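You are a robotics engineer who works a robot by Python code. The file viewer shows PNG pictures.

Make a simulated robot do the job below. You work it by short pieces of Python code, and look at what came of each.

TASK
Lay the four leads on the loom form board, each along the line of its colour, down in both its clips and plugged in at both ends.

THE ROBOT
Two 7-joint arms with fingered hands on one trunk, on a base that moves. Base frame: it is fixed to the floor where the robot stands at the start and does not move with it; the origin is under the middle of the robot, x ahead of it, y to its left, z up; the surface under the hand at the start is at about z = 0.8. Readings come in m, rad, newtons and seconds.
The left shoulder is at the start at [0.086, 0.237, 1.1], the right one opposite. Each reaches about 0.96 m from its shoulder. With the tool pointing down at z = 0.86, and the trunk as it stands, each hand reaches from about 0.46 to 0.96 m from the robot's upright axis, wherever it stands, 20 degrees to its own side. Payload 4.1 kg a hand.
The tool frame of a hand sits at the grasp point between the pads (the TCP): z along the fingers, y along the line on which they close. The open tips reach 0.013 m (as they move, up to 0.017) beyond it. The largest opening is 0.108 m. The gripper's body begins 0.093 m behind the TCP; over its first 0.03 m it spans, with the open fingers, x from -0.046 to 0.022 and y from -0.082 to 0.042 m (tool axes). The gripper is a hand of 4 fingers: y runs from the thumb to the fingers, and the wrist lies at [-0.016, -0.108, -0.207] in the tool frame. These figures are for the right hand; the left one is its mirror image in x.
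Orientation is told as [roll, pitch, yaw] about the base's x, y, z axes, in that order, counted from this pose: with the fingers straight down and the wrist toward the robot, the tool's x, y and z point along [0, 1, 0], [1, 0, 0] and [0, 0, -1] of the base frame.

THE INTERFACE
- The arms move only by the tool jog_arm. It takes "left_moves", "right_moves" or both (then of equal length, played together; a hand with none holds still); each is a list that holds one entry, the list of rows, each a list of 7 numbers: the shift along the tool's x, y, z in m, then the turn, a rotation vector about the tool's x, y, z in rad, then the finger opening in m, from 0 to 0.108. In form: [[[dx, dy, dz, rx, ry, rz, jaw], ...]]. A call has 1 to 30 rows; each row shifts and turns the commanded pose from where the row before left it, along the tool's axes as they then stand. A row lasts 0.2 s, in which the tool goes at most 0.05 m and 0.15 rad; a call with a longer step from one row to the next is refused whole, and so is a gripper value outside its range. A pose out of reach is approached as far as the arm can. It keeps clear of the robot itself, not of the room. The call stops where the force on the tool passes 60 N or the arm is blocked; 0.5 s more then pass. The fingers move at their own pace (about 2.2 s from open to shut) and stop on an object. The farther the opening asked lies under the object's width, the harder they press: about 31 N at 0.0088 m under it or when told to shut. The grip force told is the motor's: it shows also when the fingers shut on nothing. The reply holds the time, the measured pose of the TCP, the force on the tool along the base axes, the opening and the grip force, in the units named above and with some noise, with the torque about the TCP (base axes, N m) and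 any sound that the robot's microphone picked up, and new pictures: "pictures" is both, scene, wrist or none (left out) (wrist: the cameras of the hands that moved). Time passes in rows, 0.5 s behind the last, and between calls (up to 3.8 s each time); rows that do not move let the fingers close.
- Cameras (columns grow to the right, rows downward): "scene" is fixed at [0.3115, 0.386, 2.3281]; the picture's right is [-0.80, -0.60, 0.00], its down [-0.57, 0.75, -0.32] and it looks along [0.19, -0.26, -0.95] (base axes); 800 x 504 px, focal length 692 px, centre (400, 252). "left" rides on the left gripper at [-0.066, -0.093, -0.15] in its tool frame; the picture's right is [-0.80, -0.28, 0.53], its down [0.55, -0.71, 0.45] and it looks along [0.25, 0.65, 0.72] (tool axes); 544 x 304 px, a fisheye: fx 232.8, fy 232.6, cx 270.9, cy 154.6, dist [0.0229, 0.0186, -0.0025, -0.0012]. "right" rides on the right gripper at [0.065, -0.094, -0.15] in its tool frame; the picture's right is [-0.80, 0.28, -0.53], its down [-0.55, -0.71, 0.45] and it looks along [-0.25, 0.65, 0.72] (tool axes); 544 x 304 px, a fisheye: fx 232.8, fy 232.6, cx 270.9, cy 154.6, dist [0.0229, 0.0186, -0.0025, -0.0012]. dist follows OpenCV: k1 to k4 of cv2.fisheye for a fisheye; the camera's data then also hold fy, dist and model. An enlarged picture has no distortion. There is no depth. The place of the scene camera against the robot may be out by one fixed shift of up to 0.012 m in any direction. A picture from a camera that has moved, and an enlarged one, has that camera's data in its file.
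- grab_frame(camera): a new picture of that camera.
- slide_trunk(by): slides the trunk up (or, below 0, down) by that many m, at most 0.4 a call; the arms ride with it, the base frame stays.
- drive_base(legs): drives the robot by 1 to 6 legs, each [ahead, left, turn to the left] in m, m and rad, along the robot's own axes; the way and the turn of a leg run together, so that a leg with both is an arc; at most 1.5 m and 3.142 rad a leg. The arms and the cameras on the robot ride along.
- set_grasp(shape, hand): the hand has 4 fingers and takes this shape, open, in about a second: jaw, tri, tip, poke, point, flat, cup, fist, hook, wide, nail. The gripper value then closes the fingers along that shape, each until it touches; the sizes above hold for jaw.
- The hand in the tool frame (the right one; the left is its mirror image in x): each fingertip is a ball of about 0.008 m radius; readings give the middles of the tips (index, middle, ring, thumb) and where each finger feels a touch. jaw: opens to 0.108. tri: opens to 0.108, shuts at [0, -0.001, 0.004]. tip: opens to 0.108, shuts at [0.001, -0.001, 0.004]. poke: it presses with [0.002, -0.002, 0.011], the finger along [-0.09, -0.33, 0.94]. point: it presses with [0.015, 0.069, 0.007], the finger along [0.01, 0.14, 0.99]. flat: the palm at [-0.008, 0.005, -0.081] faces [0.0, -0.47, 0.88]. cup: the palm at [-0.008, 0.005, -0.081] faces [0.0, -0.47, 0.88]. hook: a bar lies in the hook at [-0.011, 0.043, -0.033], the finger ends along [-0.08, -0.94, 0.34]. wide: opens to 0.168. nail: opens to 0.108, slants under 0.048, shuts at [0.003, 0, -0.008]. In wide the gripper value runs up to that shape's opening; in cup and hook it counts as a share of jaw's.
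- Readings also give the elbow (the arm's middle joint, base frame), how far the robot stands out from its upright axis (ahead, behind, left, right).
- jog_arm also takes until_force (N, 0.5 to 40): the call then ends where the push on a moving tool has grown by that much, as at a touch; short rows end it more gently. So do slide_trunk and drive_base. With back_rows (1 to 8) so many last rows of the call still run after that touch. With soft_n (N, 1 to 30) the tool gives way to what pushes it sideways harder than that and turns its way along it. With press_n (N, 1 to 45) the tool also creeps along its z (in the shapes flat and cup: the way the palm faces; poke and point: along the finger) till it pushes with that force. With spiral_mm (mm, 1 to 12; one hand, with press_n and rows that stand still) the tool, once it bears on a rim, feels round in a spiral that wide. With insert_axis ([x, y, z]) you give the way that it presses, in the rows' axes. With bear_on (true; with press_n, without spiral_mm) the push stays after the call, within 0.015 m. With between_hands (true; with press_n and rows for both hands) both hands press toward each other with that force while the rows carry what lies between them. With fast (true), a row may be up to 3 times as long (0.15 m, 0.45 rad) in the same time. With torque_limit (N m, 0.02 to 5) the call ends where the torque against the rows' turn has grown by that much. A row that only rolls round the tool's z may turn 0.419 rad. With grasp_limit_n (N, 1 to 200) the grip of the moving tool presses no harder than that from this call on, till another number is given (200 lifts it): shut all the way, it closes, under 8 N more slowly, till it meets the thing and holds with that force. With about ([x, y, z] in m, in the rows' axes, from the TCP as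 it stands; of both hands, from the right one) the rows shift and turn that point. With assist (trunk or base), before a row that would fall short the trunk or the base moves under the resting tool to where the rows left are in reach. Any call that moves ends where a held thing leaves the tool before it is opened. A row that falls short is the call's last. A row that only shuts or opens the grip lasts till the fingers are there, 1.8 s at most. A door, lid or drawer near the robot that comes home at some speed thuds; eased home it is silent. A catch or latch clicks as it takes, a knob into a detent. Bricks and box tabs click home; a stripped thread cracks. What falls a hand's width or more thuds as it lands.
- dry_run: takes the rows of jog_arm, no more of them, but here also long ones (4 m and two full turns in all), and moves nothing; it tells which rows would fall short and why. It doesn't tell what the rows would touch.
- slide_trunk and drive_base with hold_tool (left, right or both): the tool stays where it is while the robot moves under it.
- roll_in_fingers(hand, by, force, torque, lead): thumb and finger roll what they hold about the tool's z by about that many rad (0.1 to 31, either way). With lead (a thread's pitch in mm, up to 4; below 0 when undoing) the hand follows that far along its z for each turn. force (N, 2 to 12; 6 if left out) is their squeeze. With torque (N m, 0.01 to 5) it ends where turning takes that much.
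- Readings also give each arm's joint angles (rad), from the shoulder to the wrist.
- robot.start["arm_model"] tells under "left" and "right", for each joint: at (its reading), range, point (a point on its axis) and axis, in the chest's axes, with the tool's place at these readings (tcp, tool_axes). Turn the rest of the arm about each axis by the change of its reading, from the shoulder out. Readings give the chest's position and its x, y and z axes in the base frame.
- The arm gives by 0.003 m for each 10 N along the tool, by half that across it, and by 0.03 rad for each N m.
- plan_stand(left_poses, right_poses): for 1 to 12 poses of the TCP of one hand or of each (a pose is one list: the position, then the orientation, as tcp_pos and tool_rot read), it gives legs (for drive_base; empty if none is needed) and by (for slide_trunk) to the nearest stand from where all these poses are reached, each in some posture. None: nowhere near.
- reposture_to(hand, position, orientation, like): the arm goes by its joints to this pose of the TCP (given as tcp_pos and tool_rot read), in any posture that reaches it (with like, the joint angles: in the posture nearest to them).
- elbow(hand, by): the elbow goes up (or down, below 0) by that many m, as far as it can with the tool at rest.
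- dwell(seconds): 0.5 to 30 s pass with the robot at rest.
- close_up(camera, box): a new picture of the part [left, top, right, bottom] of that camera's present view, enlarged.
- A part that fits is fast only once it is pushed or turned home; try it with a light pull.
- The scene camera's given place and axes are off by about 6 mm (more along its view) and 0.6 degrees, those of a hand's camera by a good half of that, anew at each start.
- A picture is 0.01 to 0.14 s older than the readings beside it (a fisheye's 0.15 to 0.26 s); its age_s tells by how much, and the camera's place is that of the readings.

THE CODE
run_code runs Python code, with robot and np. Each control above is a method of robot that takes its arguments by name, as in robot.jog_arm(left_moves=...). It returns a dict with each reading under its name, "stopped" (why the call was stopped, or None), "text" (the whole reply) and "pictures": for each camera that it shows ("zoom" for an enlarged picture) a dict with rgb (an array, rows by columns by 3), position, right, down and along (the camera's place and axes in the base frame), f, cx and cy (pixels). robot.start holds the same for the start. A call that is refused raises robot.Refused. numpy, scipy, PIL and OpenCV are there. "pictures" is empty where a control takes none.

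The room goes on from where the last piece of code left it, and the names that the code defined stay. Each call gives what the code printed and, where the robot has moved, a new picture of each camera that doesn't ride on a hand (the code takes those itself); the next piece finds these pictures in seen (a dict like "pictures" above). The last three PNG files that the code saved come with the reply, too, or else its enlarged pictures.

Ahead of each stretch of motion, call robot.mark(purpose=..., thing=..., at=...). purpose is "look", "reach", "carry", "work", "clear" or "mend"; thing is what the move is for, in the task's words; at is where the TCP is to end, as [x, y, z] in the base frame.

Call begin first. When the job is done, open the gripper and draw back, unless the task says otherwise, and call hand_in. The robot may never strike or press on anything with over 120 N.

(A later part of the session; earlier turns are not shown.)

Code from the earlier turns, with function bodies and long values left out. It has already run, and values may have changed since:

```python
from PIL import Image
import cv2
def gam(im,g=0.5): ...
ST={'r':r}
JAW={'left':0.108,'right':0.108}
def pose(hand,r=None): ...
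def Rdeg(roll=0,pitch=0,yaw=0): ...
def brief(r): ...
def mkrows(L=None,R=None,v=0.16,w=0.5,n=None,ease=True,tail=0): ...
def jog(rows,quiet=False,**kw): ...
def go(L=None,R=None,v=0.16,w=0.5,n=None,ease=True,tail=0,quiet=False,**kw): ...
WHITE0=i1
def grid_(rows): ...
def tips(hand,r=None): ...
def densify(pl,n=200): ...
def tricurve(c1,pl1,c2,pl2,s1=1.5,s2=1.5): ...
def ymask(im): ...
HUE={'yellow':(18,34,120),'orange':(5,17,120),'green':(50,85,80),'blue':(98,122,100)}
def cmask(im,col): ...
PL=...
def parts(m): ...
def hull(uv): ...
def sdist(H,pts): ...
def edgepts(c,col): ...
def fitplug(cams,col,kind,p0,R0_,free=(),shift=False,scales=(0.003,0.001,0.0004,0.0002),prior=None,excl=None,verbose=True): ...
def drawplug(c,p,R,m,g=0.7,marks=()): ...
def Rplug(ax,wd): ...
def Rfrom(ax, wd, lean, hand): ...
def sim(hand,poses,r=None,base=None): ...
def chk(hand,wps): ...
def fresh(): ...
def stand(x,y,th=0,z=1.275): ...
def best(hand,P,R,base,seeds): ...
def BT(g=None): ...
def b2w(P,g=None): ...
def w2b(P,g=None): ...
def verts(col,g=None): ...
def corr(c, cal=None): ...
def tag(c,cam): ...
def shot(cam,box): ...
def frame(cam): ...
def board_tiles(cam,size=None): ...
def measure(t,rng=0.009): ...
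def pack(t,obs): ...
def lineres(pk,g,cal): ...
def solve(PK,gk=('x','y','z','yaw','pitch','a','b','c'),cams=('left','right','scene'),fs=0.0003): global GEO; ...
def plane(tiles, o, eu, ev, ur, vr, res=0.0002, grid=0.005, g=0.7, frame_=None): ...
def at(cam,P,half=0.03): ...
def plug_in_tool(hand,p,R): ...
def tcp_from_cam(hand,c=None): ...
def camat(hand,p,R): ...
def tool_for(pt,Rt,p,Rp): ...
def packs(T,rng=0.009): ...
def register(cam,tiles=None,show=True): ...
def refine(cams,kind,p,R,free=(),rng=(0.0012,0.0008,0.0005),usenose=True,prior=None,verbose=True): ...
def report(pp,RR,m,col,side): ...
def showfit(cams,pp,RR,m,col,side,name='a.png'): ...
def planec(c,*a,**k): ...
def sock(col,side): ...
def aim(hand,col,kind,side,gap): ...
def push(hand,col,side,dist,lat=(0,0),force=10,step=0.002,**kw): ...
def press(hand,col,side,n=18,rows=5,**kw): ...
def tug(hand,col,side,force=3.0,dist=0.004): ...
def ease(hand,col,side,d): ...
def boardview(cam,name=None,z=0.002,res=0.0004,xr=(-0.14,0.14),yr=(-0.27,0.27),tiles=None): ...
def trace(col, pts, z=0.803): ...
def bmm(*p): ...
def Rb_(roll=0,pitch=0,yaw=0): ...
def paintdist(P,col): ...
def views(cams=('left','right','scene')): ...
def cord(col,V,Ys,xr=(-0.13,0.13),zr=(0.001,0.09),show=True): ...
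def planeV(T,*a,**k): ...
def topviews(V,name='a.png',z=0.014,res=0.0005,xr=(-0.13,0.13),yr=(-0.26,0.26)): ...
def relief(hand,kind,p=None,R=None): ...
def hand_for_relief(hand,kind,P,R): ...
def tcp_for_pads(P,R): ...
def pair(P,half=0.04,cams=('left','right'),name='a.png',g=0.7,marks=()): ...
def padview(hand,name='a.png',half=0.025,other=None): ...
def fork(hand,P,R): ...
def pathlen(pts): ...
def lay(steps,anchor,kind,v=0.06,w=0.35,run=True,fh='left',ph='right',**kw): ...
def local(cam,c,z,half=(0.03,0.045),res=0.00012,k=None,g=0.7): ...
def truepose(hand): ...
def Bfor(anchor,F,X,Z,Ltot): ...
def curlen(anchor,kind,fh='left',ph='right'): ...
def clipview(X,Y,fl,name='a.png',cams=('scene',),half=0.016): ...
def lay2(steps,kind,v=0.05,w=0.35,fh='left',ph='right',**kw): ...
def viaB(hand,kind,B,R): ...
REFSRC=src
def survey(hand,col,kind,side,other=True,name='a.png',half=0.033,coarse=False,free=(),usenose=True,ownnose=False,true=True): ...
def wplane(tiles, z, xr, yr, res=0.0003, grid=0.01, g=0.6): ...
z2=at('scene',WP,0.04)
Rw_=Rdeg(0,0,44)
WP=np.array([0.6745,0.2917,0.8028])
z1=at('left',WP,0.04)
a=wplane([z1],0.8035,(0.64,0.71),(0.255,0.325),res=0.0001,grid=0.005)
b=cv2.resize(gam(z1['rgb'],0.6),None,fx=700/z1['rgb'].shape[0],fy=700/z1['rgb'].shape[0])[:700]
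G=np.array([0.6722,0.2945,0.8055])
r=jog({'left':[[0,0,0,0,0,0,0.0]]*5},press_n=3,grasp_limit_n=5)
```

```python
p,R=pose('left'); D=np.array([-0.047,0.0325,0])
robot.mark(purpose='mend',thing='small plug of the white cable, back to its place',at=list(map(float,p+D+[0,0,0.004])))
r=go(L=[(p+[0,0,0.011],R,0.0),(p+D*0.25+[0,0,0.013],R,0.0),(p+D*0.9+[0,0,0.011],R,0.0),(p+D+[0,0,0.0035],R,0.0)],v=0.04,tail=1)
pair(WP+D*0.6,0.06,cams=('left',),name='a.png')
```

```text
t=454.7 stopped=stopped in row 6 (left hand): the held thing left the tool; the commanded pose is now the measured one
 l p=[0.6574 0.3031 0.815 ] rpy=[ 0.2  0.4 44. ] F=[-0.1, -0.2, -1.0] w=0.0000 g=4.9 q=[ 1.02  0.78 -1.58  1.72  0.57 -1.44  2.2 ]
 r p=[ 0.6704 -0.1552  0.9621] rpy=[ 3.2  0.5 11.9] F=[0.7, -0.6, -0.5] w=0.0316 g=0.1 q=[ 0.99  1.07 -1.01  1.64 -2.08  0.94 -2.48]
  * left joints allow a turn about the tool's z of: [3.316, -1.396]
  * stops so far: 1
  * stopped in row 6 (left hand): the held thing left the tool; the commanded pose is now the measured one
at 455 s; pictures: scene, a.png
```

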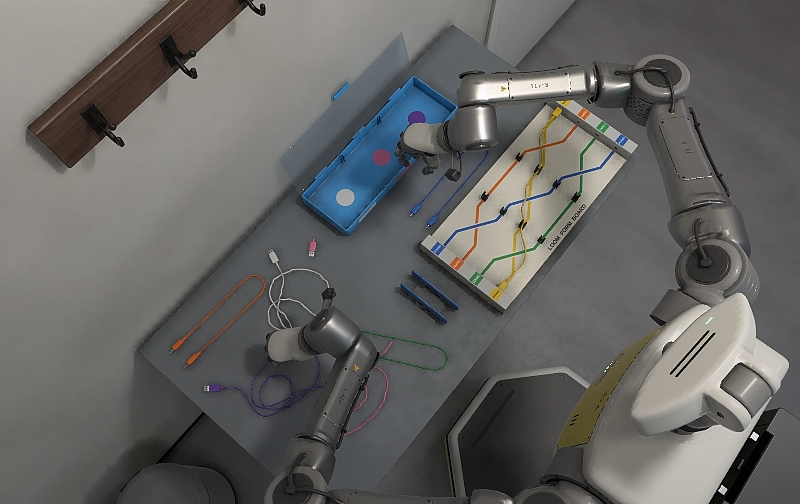

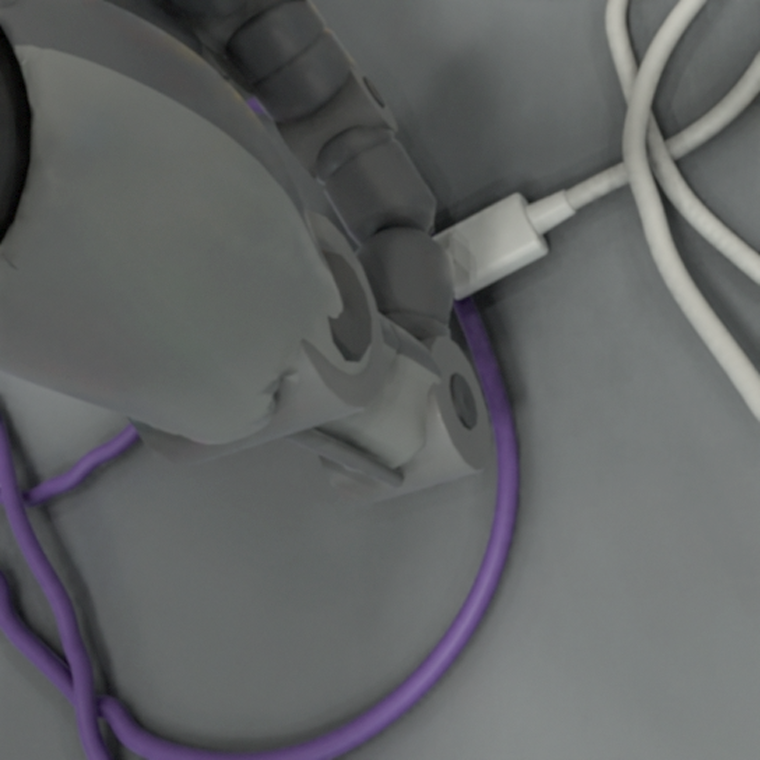

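```python
z1=at('left',[0.66,0.30,0.803],0.05)
a=wplane([z1],0.8055,(0.62,0.70),(0.265,0.345),res=0.0001,grid=0.005)
print(type(WHITE0), getattr(WHITE0,'keys',lambda:None)())
W0=WHITE0 if 'cam' in WHITE0 else tag(dict(WHITE0),WHITE0.get('cam','left'))
b=wplane([W0],0.8045,(0.60,0.68),(0.265,0.345),res=0.0001,grid=0.005)
Image.fromarray(np.hstack([a,b])).save('a.png')
print(tips('left'))
```

```text
<class 'numpy.ndarray'> None
Traceback (most recent call last):
  File "code120", line 5, in <module>
    W0=WHITE0 if 'cam' in WHITE0 else tag(dict(WHITE0),WHITE0.get('cam','left'))
                                          ~~~~^^^^^^^^
ValueError: dictionary update sequence element #0 has length 801; 2 is required
at 455 s; pictures: 1330_zoom.png
```

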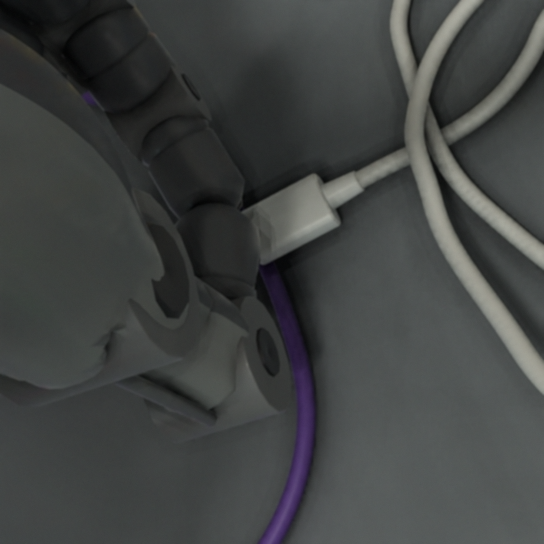

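```python
Image.fromarray(a).save('a.png'); Image.fromarray(WHITE0).save('b.png'); print(tips('left'))
```

```text
[[0.66440937 0.30454839 0.82184258]
 [0.64825576 0.30746957 0.86616444]
 [0.63314028 0.3168742  0.87486416]
 [0.6544518  0.2965919  0.82333623]]
at 455 s; pictures: a.png, b.png
```

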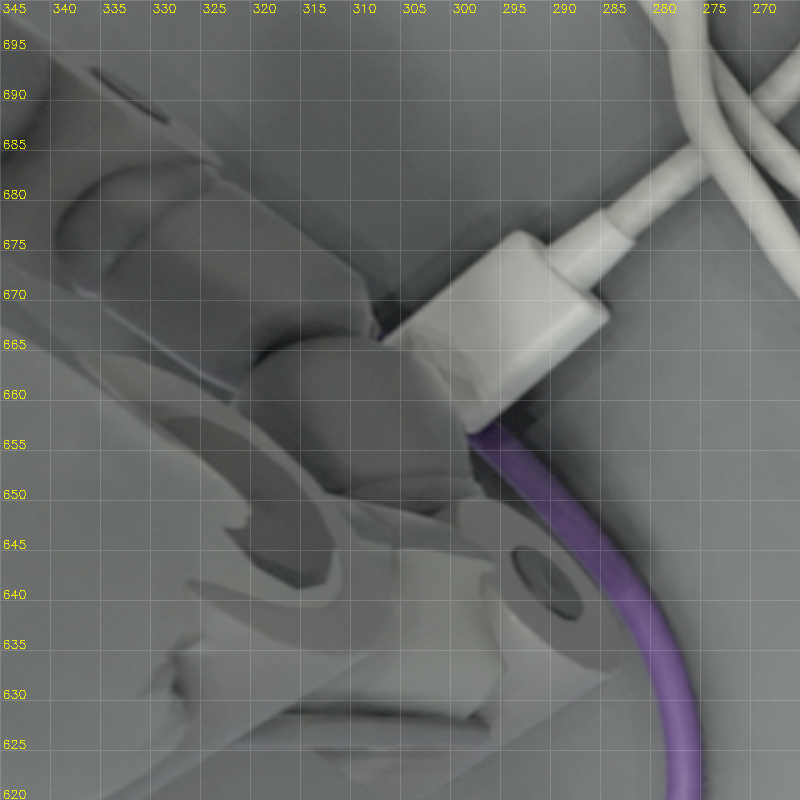

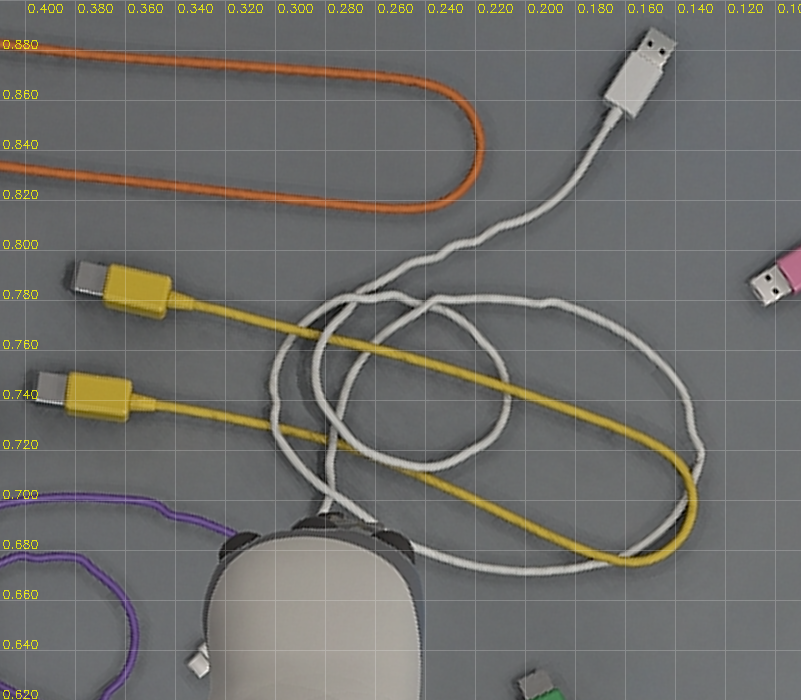

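```python
G=np.array([0.6682,0.2948,0.8055]); Rw_=Rdeg(0,0,43)
robot.mark(purpose='mend',thing='small plug of the white cable',at=list(map(float,G)))
p,R=pose('left')
r=go(L=[(np.r_[G[:2],0.819],Rw_,0.022)],n=4,tail=1,quiet=True)
r=go(L=[(np.r_[G[:2],0.797],Rw_,0.022)],v=0.02,ease=False,until_force=2.5)
print(r['left_fingertips'],r['left_torque'])
pair(np.array([0.667,0.296,0.803]),0.03,cams=('left',),name='a.png')
```

```text
t=457.9 stopped=stopped in row 6 (left hand): the force on the tool changed by as much as was asked; the commanded pose now lies on the row's line, as far along as the tool got
 l p=[0.669  0.2959 0.8012] rpy=[ 0.1 -0.3 43. ] F=[0.2, -0.1, 0.9] w=0.0213 g=0.0 q=[ 1.01  0.74 -1.58  1.65  0.54 -1.42  2.18]
 r p=[ 0.6701 -0.1548  0.9623] rpy=[ 3.2  0.5 11.9] F=[-0.5, -0.2, 0.7] w=0.0316 g=0.0 q=[ 0.99  1.07 -1.01  1.64 -2.08  0.94 -2.48]
  * left_touch: [[-0.0058, 0.0161, 0.0011], -, -, -]
  * left joints allow a turn about the tool's z of: [2.967, -1.92]
  * stops so far: 1
  * stopped in row 6 (left hand): the force on the tool changed by as much as was asked; the commanded pose now lies on the row's line, as far along as the tool got
[[-0.0017, 0.0188, -0.0077], [0.0097, -0.0039, -0.0511], [0.0265, -0.0065, -0.0594], [0.0005, -0.0185, -0.0098]] [-0.01, 0.01, -0.01]
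at 458 s; pictures: scene, a.png
```

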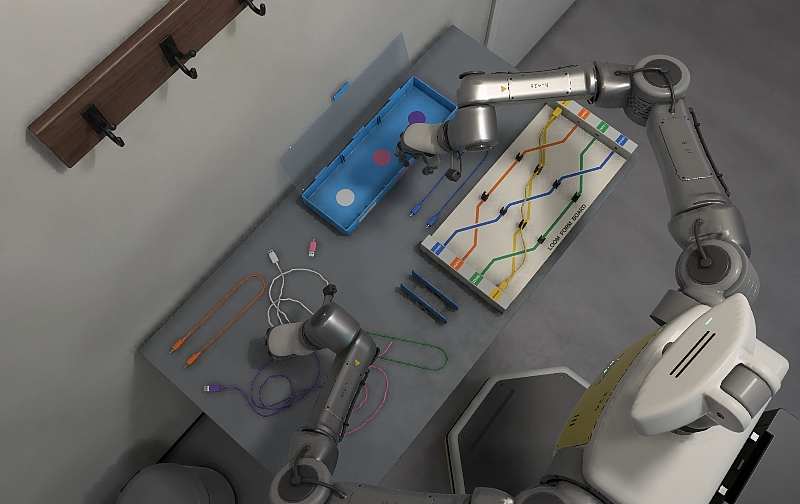

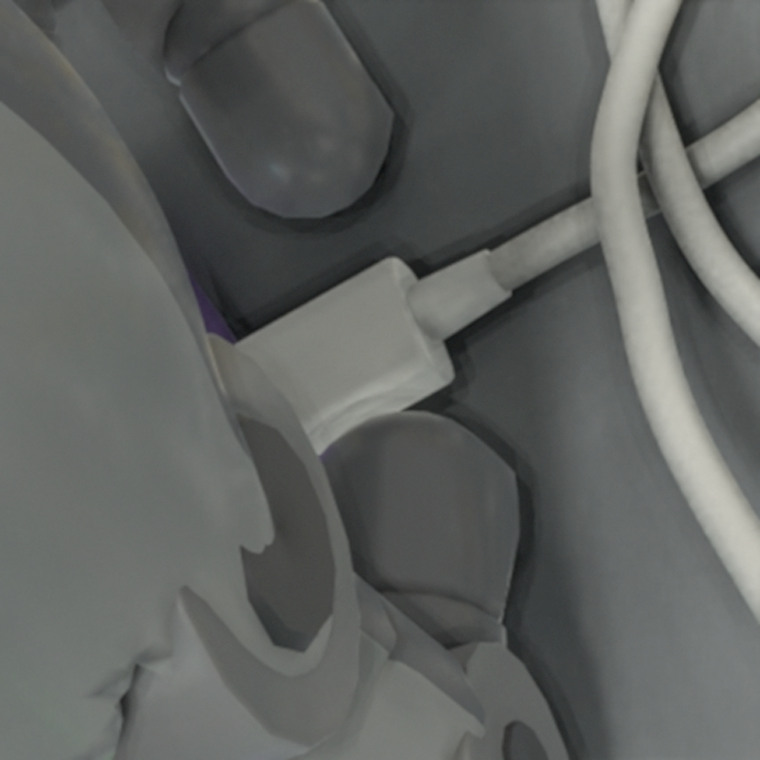

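```python
r=jog({'left':[[0,0,0,0,0,0,0.0]]*4},press_n=3,grasp_limit_n=6)
print(r['left_fingertips'])
pair(np.array([0.667,0.296,0.803]),0.03,cams=('left',),name='a.png')
```

```text
t=460.3 stopped=None
 l p=[0.6681 0.2951 0.8005] rpy=[ 0.1 -0.3 43. ] F=[0.8, 0.3, 2.8] w=0.0072 g=5.7 q=[ 1.01  0.74 -1.58  1.65  0.54 -1.42  2.18]
 r p=[ 0.6694 -0.1551  0.9614] rpy=[ 3.2  0.5 11.9] F=[-0.3, 0.5, 0.2] w=0.0316 g=0.1 q=[ 0.99  1.07 -1.01  1.64 -2.08  0.94 -2.48]
  * left_touch: [[-0.0043, 0.0055, -0.0048], -, -, [-0.002, -0.0046, -0.0054]]
  * left joints allow a turn about the tool's z of: [2.967, -1.92]
  * stops so far: 1
[[-0.0035, 0.0112, -0.0084], [0.0088, -0.0025, -0.0621], [0.0269, -0.005, -0.0714], [-0.0017, -0.0111, -0.009]]
at 460 s; pictures: scene, a.png
```

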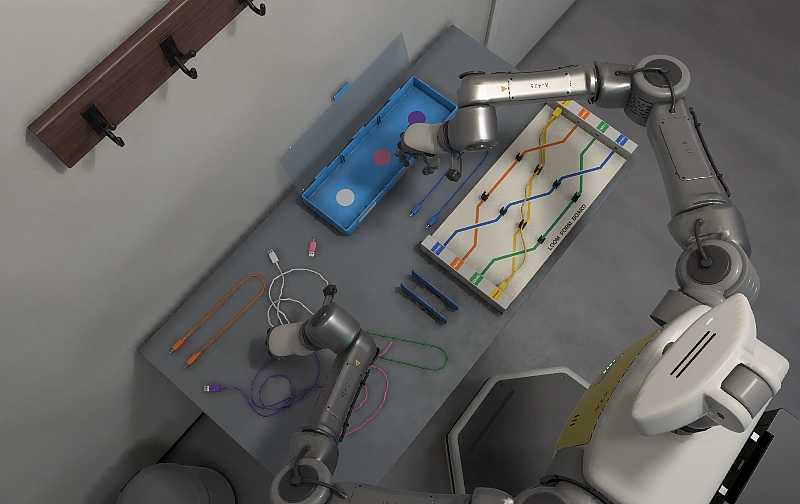

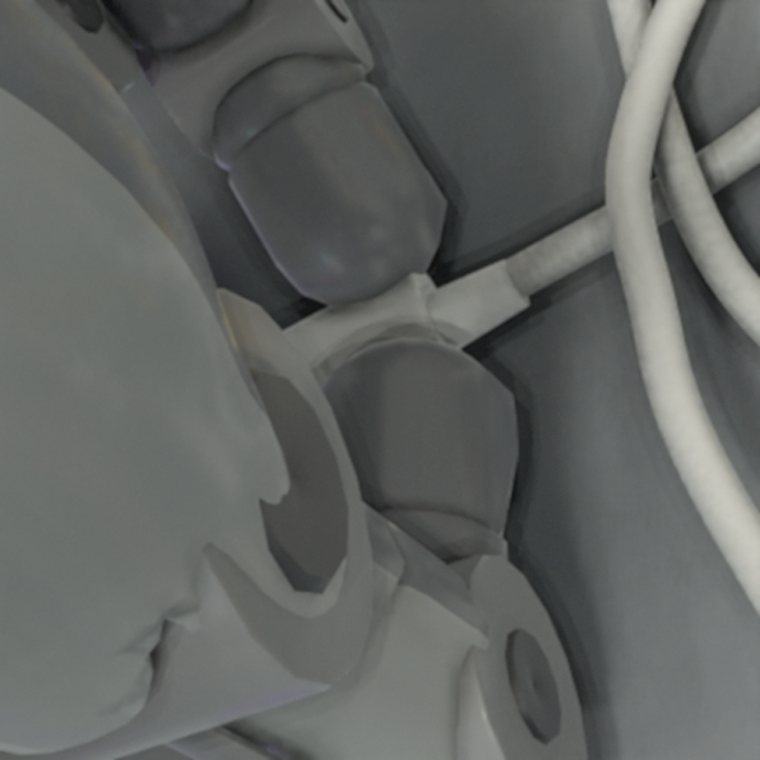

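```python
p,R=pose('left'); D=np.array([-0.040,0.028,0])
robot.mark(purpose='mend',thing='small plug of the white cable, back to its place',at=list(map(float,p+D+[0,0,0.005])))
r=go(L=[(p+[0,0,0.0075],R,0.0),(p+D*0.25+[0,0,0.009],R,0.0),(p+D*0.9+[0,0,0.008],R,0.0),(p+D+[0,0,0.005],R,0.0)],v=0.04,tail=1)
pair(WP+D*0.6,0.06,cams=('left',),name='a.png')
```

```text
t=462.8 stopped=None
 l p=[0.6292 0.3224 0.8044] rpy=[ 0.1 -0.3 43. ] F=[1.0, -0.6, 0.9] w=0.0049 g=5.3 q=[ 0.96  0.84 -1.57  1.8   0.48 -1.46  2.22]
 r p=[ 0.6696 -0.155   0.9613] rpy=[ 3.2  0.5 11.9] F=[0.0, 0.1, 0.4] w=0.0316 g=0.0 q=[ 0.99  1.07 -1.01  1.64 -2.08  0.94 -2.48]
  * left_touch: [[-0.0009, 0.0052, -0.0051], -, -, [0.0013, -0.0054, -0.001]]
  * left joints allow a turn about the tool's z of: [6.283, -1.222]
  * stops so far: 1
at 463 s; pictures: scene, a.png
```

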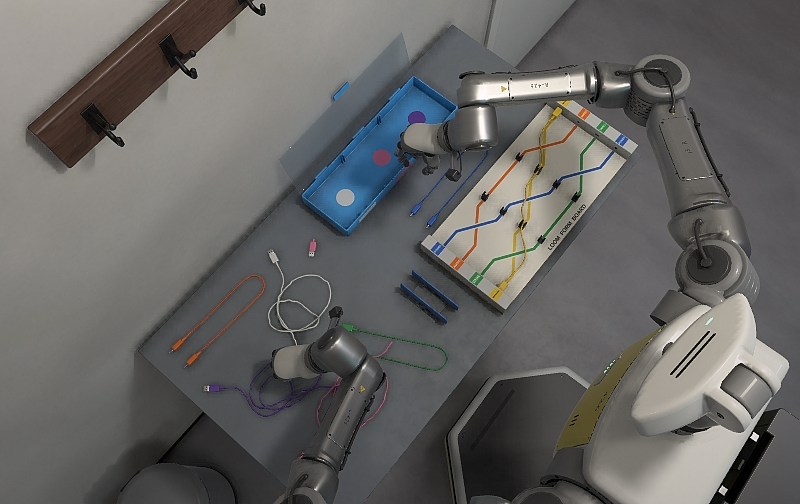

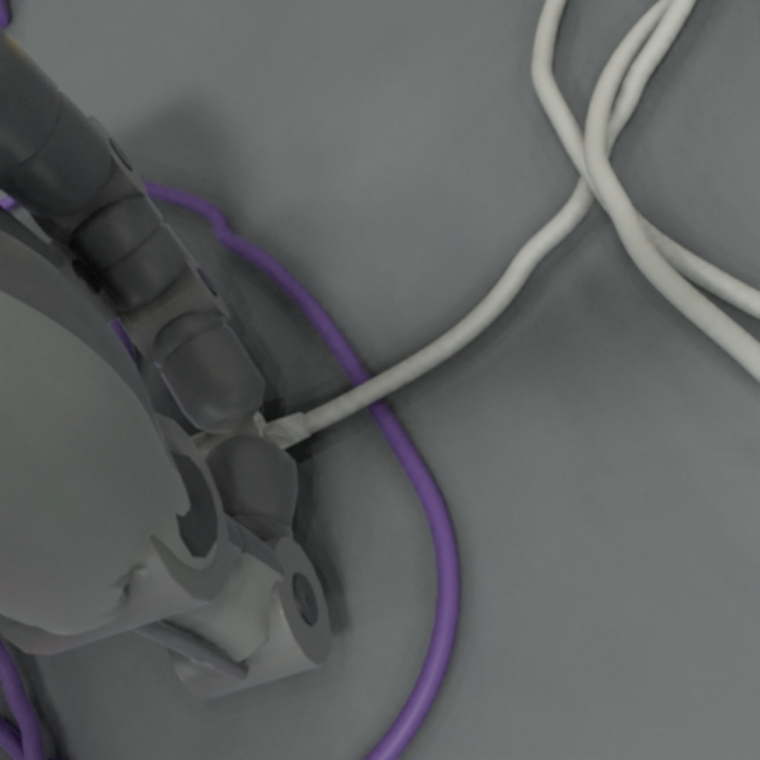

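```python
p,R=pose('left')
robot.mark(purpose='clear',thing='small plug of the white cable',at=list(map(float,p+[0,0,0.03])))
r=jog({'left':[[0,0,0,0,0,0,0.02]]},quiet=True)
OA=np.array([0.8215,0.4555,0.806]); Ro=Rdeg(0,0,-4.5)
wp=[(p+[0,0,0.025],R,0.024),(p*0.5+OA*0.5+[0,0,0.075],Rdeg(0,0,20),0.06),(OA+[-0.012,0,0.085],Ro,0.09)]
chk('left',wp)
robot.mark(purpose='reach',thing='orange lead, first plug',at=list(map(float,OA+[0,0,0.007])))
r=go(L=wp,v=0.16,quiet=True)
r=robot.set_grasp(shape='tip',hand='left'); ST['r']=r; JAW['left']=0.108; brief(r)
z1=at('left',OA+[0.02,0,0],0.05); z2=at('scene',[0.66,0.30,0.803],0.07)
Image.fromarray(np.hstack([cv2.resize(gam(z['rgb'],0.6),None,fx=750/z['rgb'].shape[0],fy=750/z['rgb'].shape[0],interpolation=cv2.INTER_CUBIC)[:750] for z in (z1,z2)])).save('a.png')
print(HUE,PL['aud'])
```

```text
left min elbow z 1.151 max err 0.0001 min margin 0.53 q [ 1.25  0.95 -1.75  1.2   1.18 -0.43  0.84]
t=468.0 stopped=None
 l p=[0.8089 0.4565 0.8913] rpy=[-0.1 -0.1 -4.5] F=[0.1, 0.6, -0.8] w=0.1003 g=0.1 q=[ 1.24  0.97 -1.74  1.24  1.13 -0.44  0.88]
 r p=[ 0.6702 -0.1535  0.9617] rpy=[ 3.2  0.5 11.9] F=[0.4, 0.2, 0.3] w=0.0316 g=0.0 q=[ 0.98  1.07 -1.01  1.64 -2.08  0.94 -2.48]
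  * stops so far: 1
{'yellow': (18, 34, 120), 'orange': (5, 17, 120), 'green': (50, 85, 80), 'blue': (98, 122, 100)} {'L': 0.025, 'W': 0.0105, 'H': 0.0105, 'r': 0.0018, 'nose': (0.014, 0.0035, 0.0035), 'rel': (0.01, 0.0031, 0.0024)}
at 468 s; pictures: scene, a.png
```

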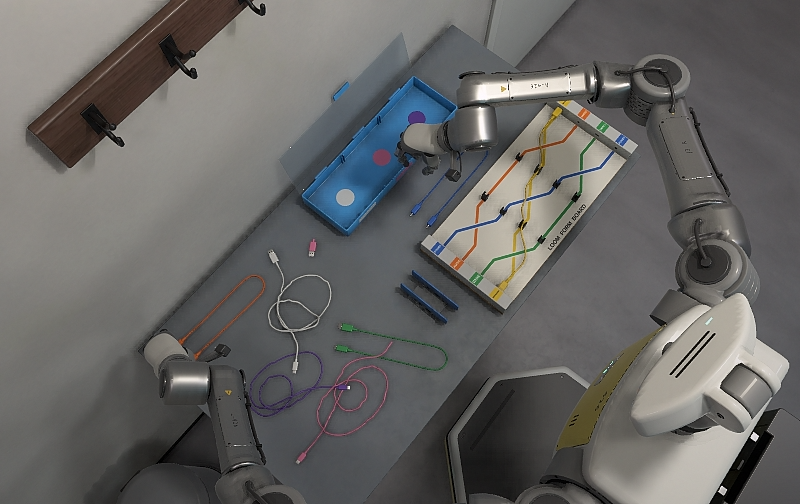

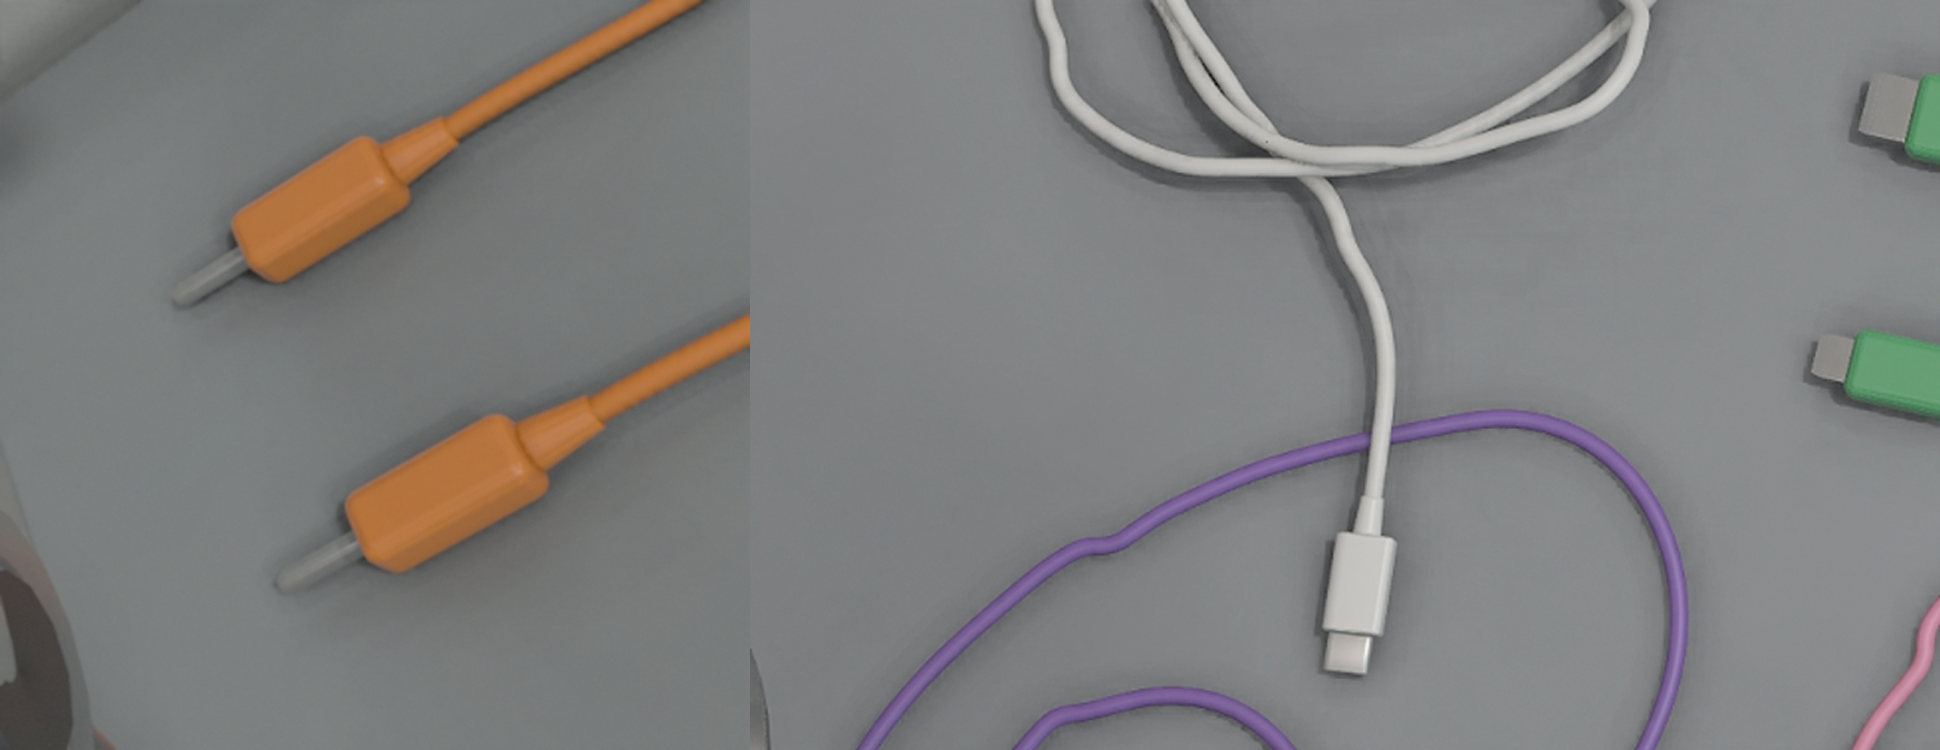

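```python
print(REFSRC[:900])
PL['aud']=dict(L=0.026,W=0.012,H=0.012,r=0.0026,nose=(0.014,0.0035,0.0035),rel=(0.01,0.0036,0.0023))
c=corr(at('left',OA+[0,0.003,0],0.03))
ZT=0.7998
def flatprior(H): return lambda a,b:np.array([(a[2]-ZT-H/2)/0.00005,b[2,0]/0.002,b[2,1]/0.002])
p0=np.array([0.8228,0.469,0.806]); R0_=Rplug([0.078,1,0],[1,0,0])
pp,RR,m,_=fitplug([c],'orange','aud',p0,R0_,free=('L','W','H'),prior=flatprior(0.012))
PL['aud']=m
pp,RR,m=refine([c],'aud',pp,RR,free=('L','W','H','r','rL','r0','r1','nL'),prior=flatprior(m['H']))
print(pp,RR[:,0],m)
s=800/c['rgb'].shape[0]; d=dict(c); d['rgb']=cv2.resize(c['rgb'],None,fx=s,fy=s,interpolation=cv2.INTER_CUBIC)
for k in('f','cx','cy'): d[k]=c[k]*s
Image.fromarray(drawplug(d,pp,RR,m)).save('a.png')
```

```text
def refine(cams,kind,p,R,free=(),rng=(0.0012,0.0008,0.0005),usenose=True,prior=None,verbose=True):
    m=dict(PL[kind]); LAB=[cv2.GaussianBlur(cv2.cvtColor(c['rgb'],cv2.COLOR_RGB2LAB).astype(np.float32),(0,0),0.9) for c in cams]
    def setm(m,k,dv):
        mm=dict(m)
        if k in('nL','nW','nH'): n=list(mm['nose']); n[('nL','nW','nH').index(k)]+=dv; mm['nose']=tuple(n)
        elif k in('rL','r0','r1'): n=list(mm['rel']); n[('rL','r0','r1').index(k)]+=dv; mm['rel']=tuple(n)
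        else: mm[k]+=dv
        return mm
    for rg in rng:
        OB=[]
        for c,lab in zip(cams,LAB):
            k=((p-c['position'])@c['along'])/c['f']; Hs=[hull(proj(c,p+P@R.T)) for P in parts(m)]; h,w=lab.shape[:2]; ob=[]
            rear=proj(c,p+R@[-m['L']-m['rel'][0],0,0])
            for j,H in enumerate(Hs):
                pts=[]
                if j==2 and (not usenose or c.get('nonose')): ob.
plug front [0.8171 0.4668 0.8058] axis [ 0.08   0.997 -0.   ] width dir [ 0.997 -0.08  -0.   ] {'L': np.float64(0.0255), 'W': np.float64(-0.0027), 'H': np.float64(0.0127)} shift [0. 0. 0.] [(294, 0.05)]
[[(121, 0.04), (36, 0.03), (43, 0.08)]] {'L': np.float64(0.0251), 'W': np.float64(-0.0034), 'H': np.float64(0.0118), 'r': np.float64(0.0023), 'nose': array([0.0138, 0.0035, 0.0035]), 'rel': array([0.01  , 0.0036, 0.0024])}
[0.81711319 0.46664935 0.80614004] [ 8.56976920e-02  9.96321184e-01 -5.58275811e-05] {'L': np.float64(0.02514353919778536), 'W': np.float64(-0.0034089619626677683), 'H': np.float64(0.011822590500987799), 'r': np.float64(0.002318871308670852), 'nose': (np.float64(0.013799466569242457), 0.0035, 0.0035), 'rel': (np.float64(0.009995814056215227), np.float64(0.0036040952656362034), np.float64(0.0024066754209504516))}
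at 471 s; pictures: a.png
```

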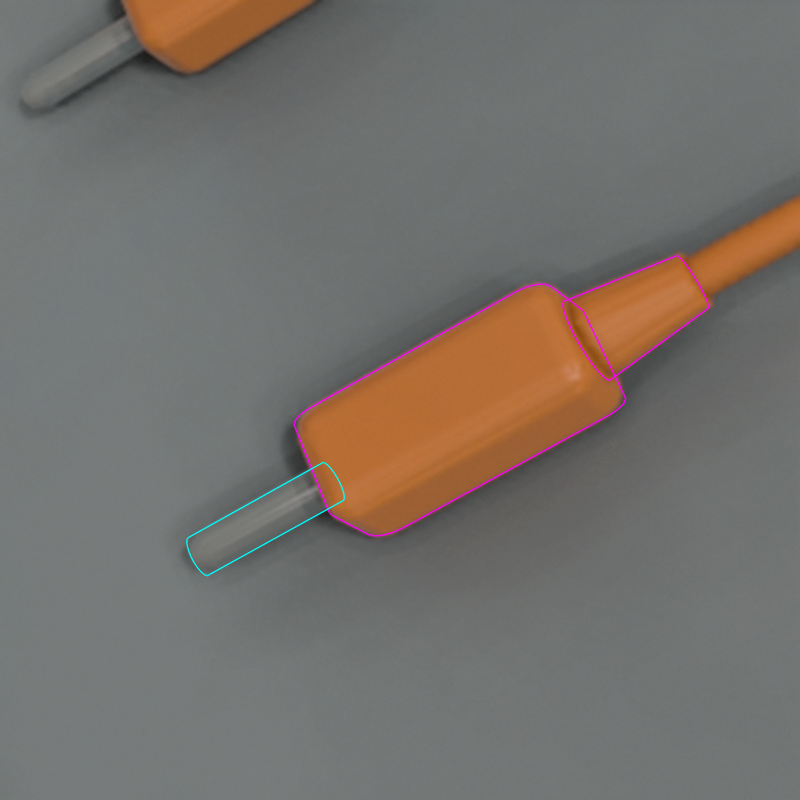

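```python
PL['aud']=dict(L=0.0252,W=0.012,H=0.012,r=0.0024,nose=(0.014,0.0035,0.0035),rel=(0.01,0.0036,0.0024))
pp,RR,m=refine([c],'aud',pp,RR,free=('L','W','H','r'),prior=flatprior(0.012)); print(pp,RR[:,0])
c1=c
ax=RR[:,0]; Ro=Rdeg(0,0,np.degrees(np.arctan2(ax[1],ax[0]))-90)
G=pp-ax*0.0135+[0.002,0,0]; G[2]=0.836
r=go(L=[(G,Ro,0.030)],v=0.07,tail=3)
c2=corr(at('left',pp-ax*0.012,0.035)); c2['nonose']=True
pp2,RR2,m2=refine([c2],'aud',pp,RR,rng=(0.003,0.002,0.0012,0.0008,0.0005),prior=flatprior(0.012)); print(pp2,RR2[:,0])
def over(cams,pp,RR,m,name='a.png'):
    ims=[]
    for c in cams:
        s=750/c['rgb'].shape[0]; d=dict(c); d['rgb']=cv2.resize(c['rgb'],None,fx=s,fy=s,interpolation=cv2.INTER_CUBIC)
        for k in('f','cx','cy'): d[k]=c[k]*s
        ims.append(drawplug(d,pp,RR,m)[:750,:900])
    Image.fromarray(np.hstack(ims)).save(name)
over([c2,c1],pp2,RR2,m2); print(tips('left'))
```

```text
[[(120, 0.02), (37, 0.03), (45, 0.03)]] {'L': np.float64(0.0258), 'W': np.float64(0.0104), 'H': np.float64(0.0102), 'r': np.float64(0.0023), 'nose': array([0.014 , 0.0035, 0.0035]), 'rel': array([0.01  , 0.0036, 0.0024])}
[0.81735095 0.46706519 0.80579746] [ 8.66264021e-02  9.96240868e-01 -3.60471013e-06]
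t=475.5 stopped=None
 l p=[0.817  0.4544 0.8355] rpy=[-0.3  0.2 -4.9] F=[0.6, 0.6, 1.0] w=0.0281 g=0.1 q=[ 1.17  0.85 -1.74  1.05  1.21 -0.37  0.77]
 r p=[ 0.6701 -0.1535  0.9618] rpy=[ 3.2  0.5 11.9] F=[0.1, 0.1, -0.1] w=0.0316 g=0.1 q=[ 0.98  1.07 -1.01  1.64 -2.08  0.94 -2.48]
  * left joints allow a turn about the tool's z of: [0.0, -1.396]
  * stops so far: 1
[[(42, 0.11), (36, 0.09), 0]] 
[0.81571121 0.46602303 0.80580441] [3.81833681e-02 9.99270741e-01 1.26966236e-04]
[[0.83971158 0.45252378 0.83173116]
 [0.8143609  0.46391724 0.88656493]
 [0.81223228 0.48200922 0.89498689]
 [0.79430432 0.45784865 0.83286125]]
at 476 s; pictures: scene, a.png
```

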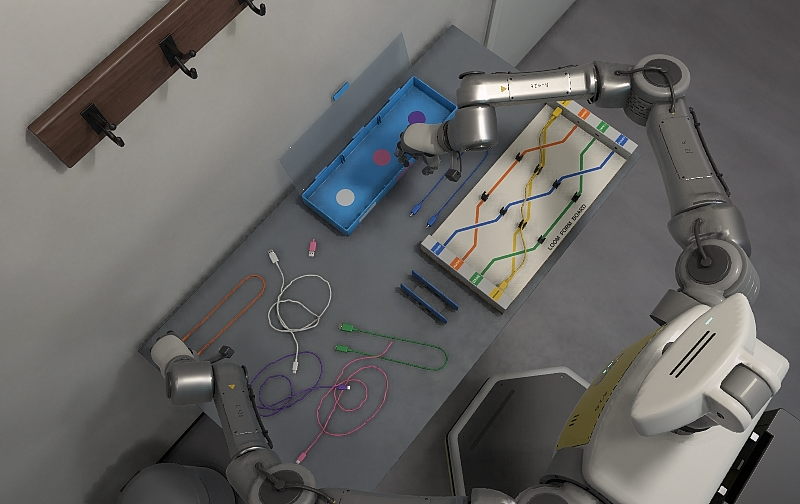

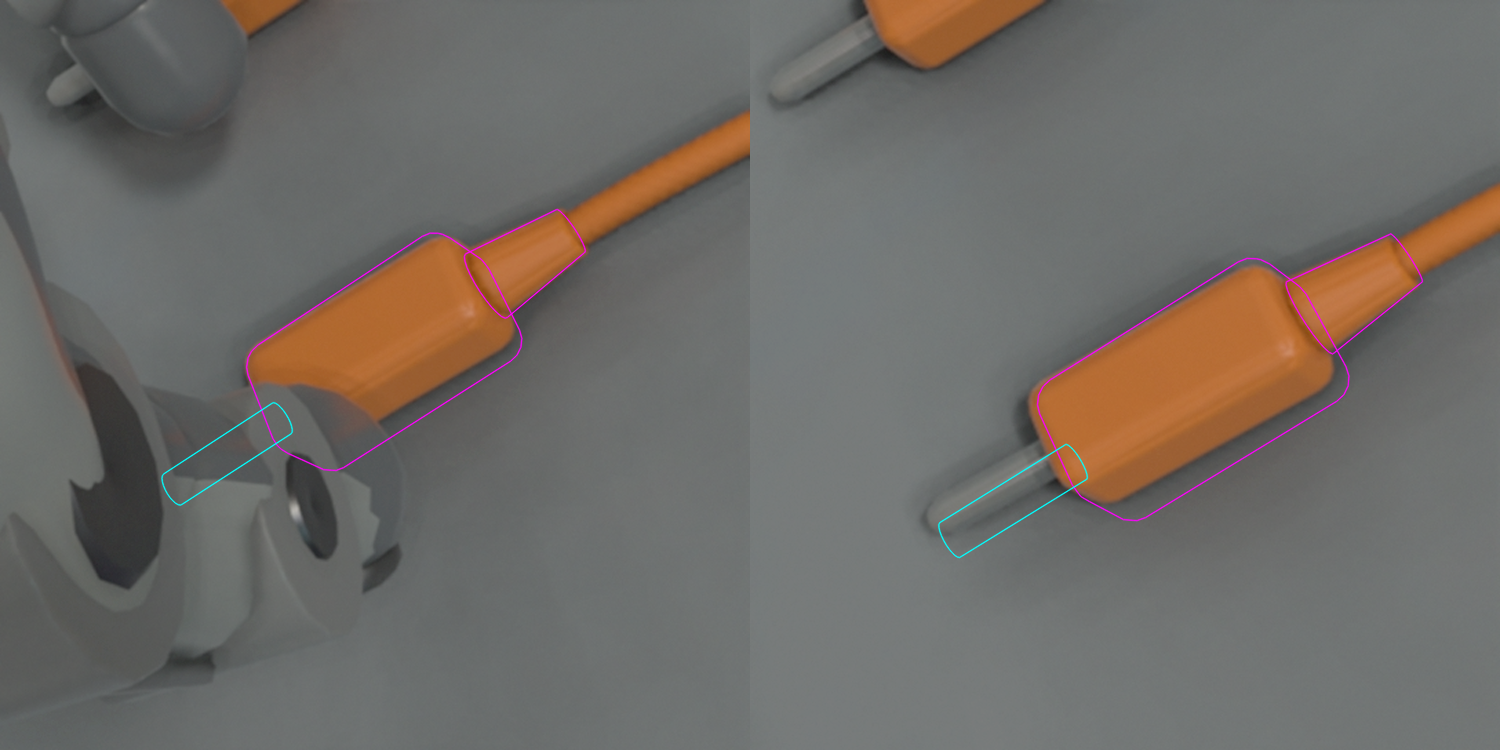

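```python
PL['aud']=dict(L=0.026,W=0.0103,H=0.0103,r=0.0023,nose=(0.014,0.0035,0.0035),rel=(0.01,0.0036,0.0024))
pp2,RR2,m2=refine([c2],'aud',pp,RR,rng=(0.002,0.0012,0.0008,0.0005),prior=flatprior(0.0103)); print(pp2,RR2[:,0])
G=pp2-ax*0.015; p,R=pose('left'); tm=tips('left')[[0,3]].mean(0)-p; G[:2]-=tm[:2]; print(G,tm)
r=go(L=[(np.r_[G[:2],0.821],Ro,0.022),(np.r_[G[:2],0.809],Ro,0.022)],v=0.024,ease=False,until_force=2.5)
if r['stopped']:
    r=jog({'left':[[0,0,0,0,0,0,0.0]]*4},press_n=2.5,grasp_limit_n=20)
print(r['left_fingertips'])
pair(pose('left')[0]-[0,0,0.006],0.03,cams=('left',),name='a.png')
```

```text
[[(96, 0.04), (37, 0.01), 0]] 
[0.81766399 0.46673219 0.80496821] [ 8.58223087e-02  9.96310174e-01 -7.54591514e-04]
[0.81635664 0.45100236 0.80496826] [ 7.94873368e-06  7.86212942e-04 -3.20379557e-03]
t=477.4 stopped=stopped in row 6 (left hand): the force on the tool changed by as much as was asked; the commanded pose now lies on the row's line, as far along as the tool got
 l p=[0.8191 0.4498 0.8133] rpy=[ 0.2 -0.2 -5. ] F=[0.1, 0.2, 0.1] w=0.0224 g=0.0 q=[ 1.13  0.81 -1.72  1.    1.17 -0.35  0.78]
 r p=[ 0.6704 -0.1535  0.9615] rpy=[ 3.2  0.5 11.9] F=[-0.3, 0.0, 0.0] w=0.0316 g=0.1 q=[ 0.98  1.07 -1.01  1.64 -2.08  0.94 -2.48]
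  * left_touch: [[-0.0027, 0.0208, 0.013], -, -, -]
  * left joints allow a turn about the tool's z of: [0.0, -1.222]
  * stops so far: 1
  * stopped in row 6 (left hand): the force on the tool changed by as much as was asked; the commanded pose now lies on the row's line, as far along as the tool got
t=479.1 stopped=None
 l p=[0.8168 0.4499 0.8143] rpy=[ 0.1 -0.2 -4.9] F=[-0.2, 0.8, 1.0] w=0.0059 g=19.5 q=[ 1.13  0.8  -1.72  0.99  1.18 -0.34  0.78]
 r p=[ 0.67   -0.1537  0.9618] rpy=[ 3.2  0.5 11.9] F=[-0.6, 0.1, 0.3] w=0.0316 g=0.0 q=[ 0.98  1.07 -1.01  1.64 -2.08  0.94 -2.48]
  * left_touch: [[-0.0008, 0.0061, 0.0054], -, -, [-0.0005, -0.0045, 0.0033]]
  * left joints allow a turn about the tool's z of: [0.0, -1.222]
  * stops so far: 1
[[-0.0005, 0.0092, 0.0041], [0.0103, -0.0034, -0.0584], [0.0269, -0.0074, -0.0669], [-0.0006, -0.0118, 0.0029]]
at 479 s; pictures: scene, a.png
```

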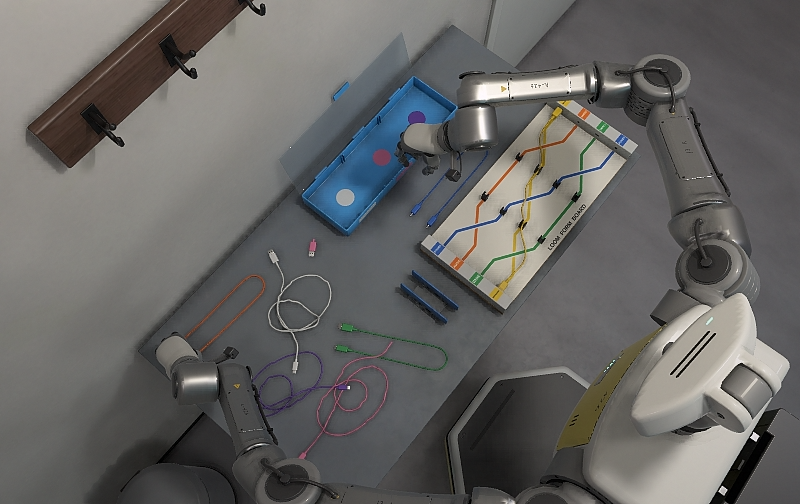

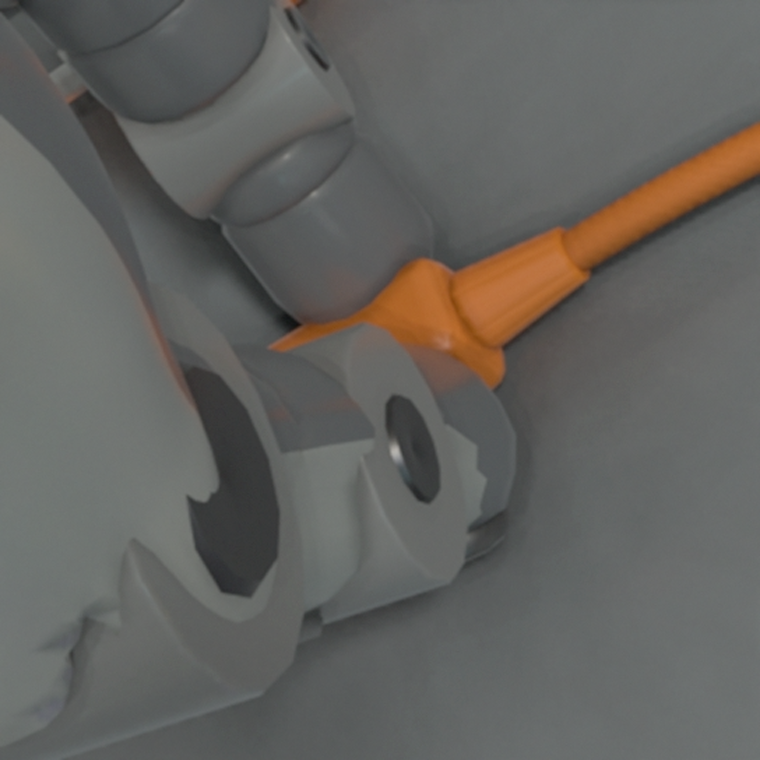

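```python
p,R=pose('left')
robot.mark(purpose='carry',thing='orange lead',at=[0.62,0.23,1.42])
r=go(L=[(p+[0,-0.002,0.02],R,0.0),(p+[-0.004,-0.025,0.07],R,0.0)],v=0.07,tail=2)
print(r['left_fingertips'])
pair(pose('left')[0]-[0,0,0.006],0.03,cams=('left',),name='a.png')
```

```text
t=481.4 stopped=None
 l p=[0.8134 0.4239 0.8821] rpy=[ 0.1 -0.2 -4.9] F=[-0.1, -0.6, -0.5] w=0.0056 g=20.0 q=[ 1.2   0.92 -1.66  1.24  1.04 -0.49  0.92]
 r p=[ 0.6702 -0.1536  0.9617] rpy=[ 3.2  0.5 11.9] F=[0.2, 0.2, 0.5] w=0.0316 g=0.0 q=[ 0.98  1.07 -1.01  1.64 -2.08  0.94 -2.48]
  * left_touch: [[-0.0018, 0.0052, 0.0036], -, -, [-0.0009, -0.0048, 0.0036]]
  * left joints allow a turn about the tool's z of: [0.175, -1.571]
  * stops so far: 1
[[-0.0015, 0.0106, 0.0042], [0.0087, -0.0019, -0.0639], [0.0275, -0.0049, -0.0706], [-0.0006, -0.0101, 0.0026]]
at 481 s; pictures: scene, a.png
```

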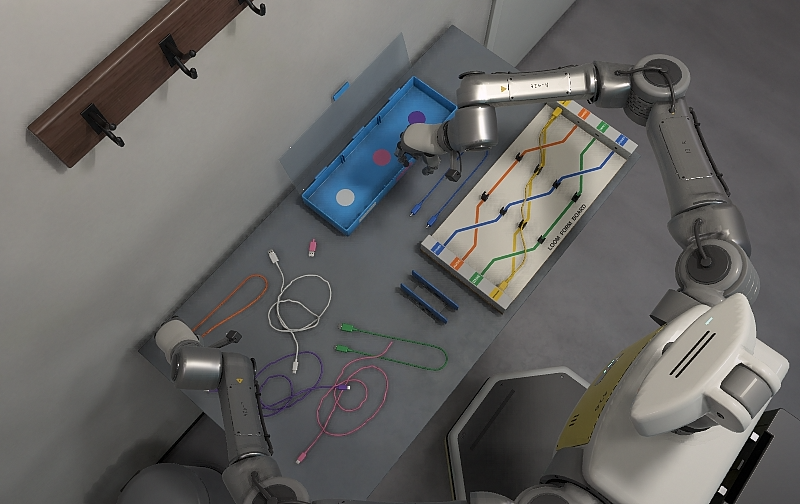

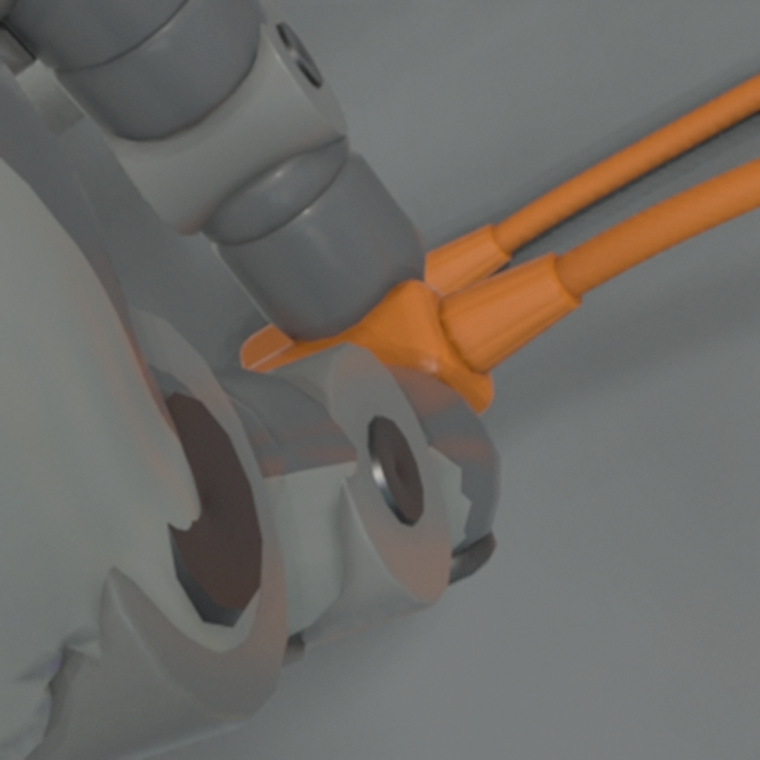

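```python
p,R=pose('left'); Rh=Rdeg(0,0,10)
wp=[((0.805,0.36,1.0),R,0.0),((0.79,0.345,1.12),R,0.0),((0.755,0.355,1.25),Rdeg(0,0,0),0.0),((0.71,0.33,1.35),Rdeg(0,0,4),0.0),((0.62,0.24,1.44),Rh,0.0)]
chk('left',wp); rows=mkrows(L=wp,v=0.14); print(len(rows['left']),robot.dry_run(left_moves=[rows['left']])['text'])
r=jog(rows)
```

```text
left min elbow z 1.233 max err 0.0001 min margin 0.43 q [ 2.16  1.13 -1.42  1.83  1.64 -1.57  1.32]
25 every row is in reach
left fingertips at the last pose, as now bent (base frame): [[0.629, 0.24, 1.436], [0.615, 0.248, 1.504], [0.609, 0.265, 1.511], [0.609, 0.237, 1.437]]
t=487.7 stopped=None
 l p=[0.6195 0.2388 1.4408] rpy=[0.1 0.1 9.9] F=[0.0, 0.3, 0.5] w=0.0055 g=19.9 q=[ 2.18  1.14 -1.44  1.84  1.65 -1.56  1.32]
 r p=[ 0.669  -0.1544  0.9623] rpy=[ 3.2  0.5 11.9] F=[0.2, -0.2, 0.1] w=0.0316 g=0.1 q=[ 0.98  1.07 -1.02  1.64 -2.08  0.94 -2.48]
  * left_touch: [[-0.0022, 0.0065, 0.0042], -, -, [-0.0012, -0.005, 0.0024]]
  * left joints allow a turn about the tool's z of: [2.269, -1.745]
  * stops so far: 1
at 488 s; pictures: scene
```

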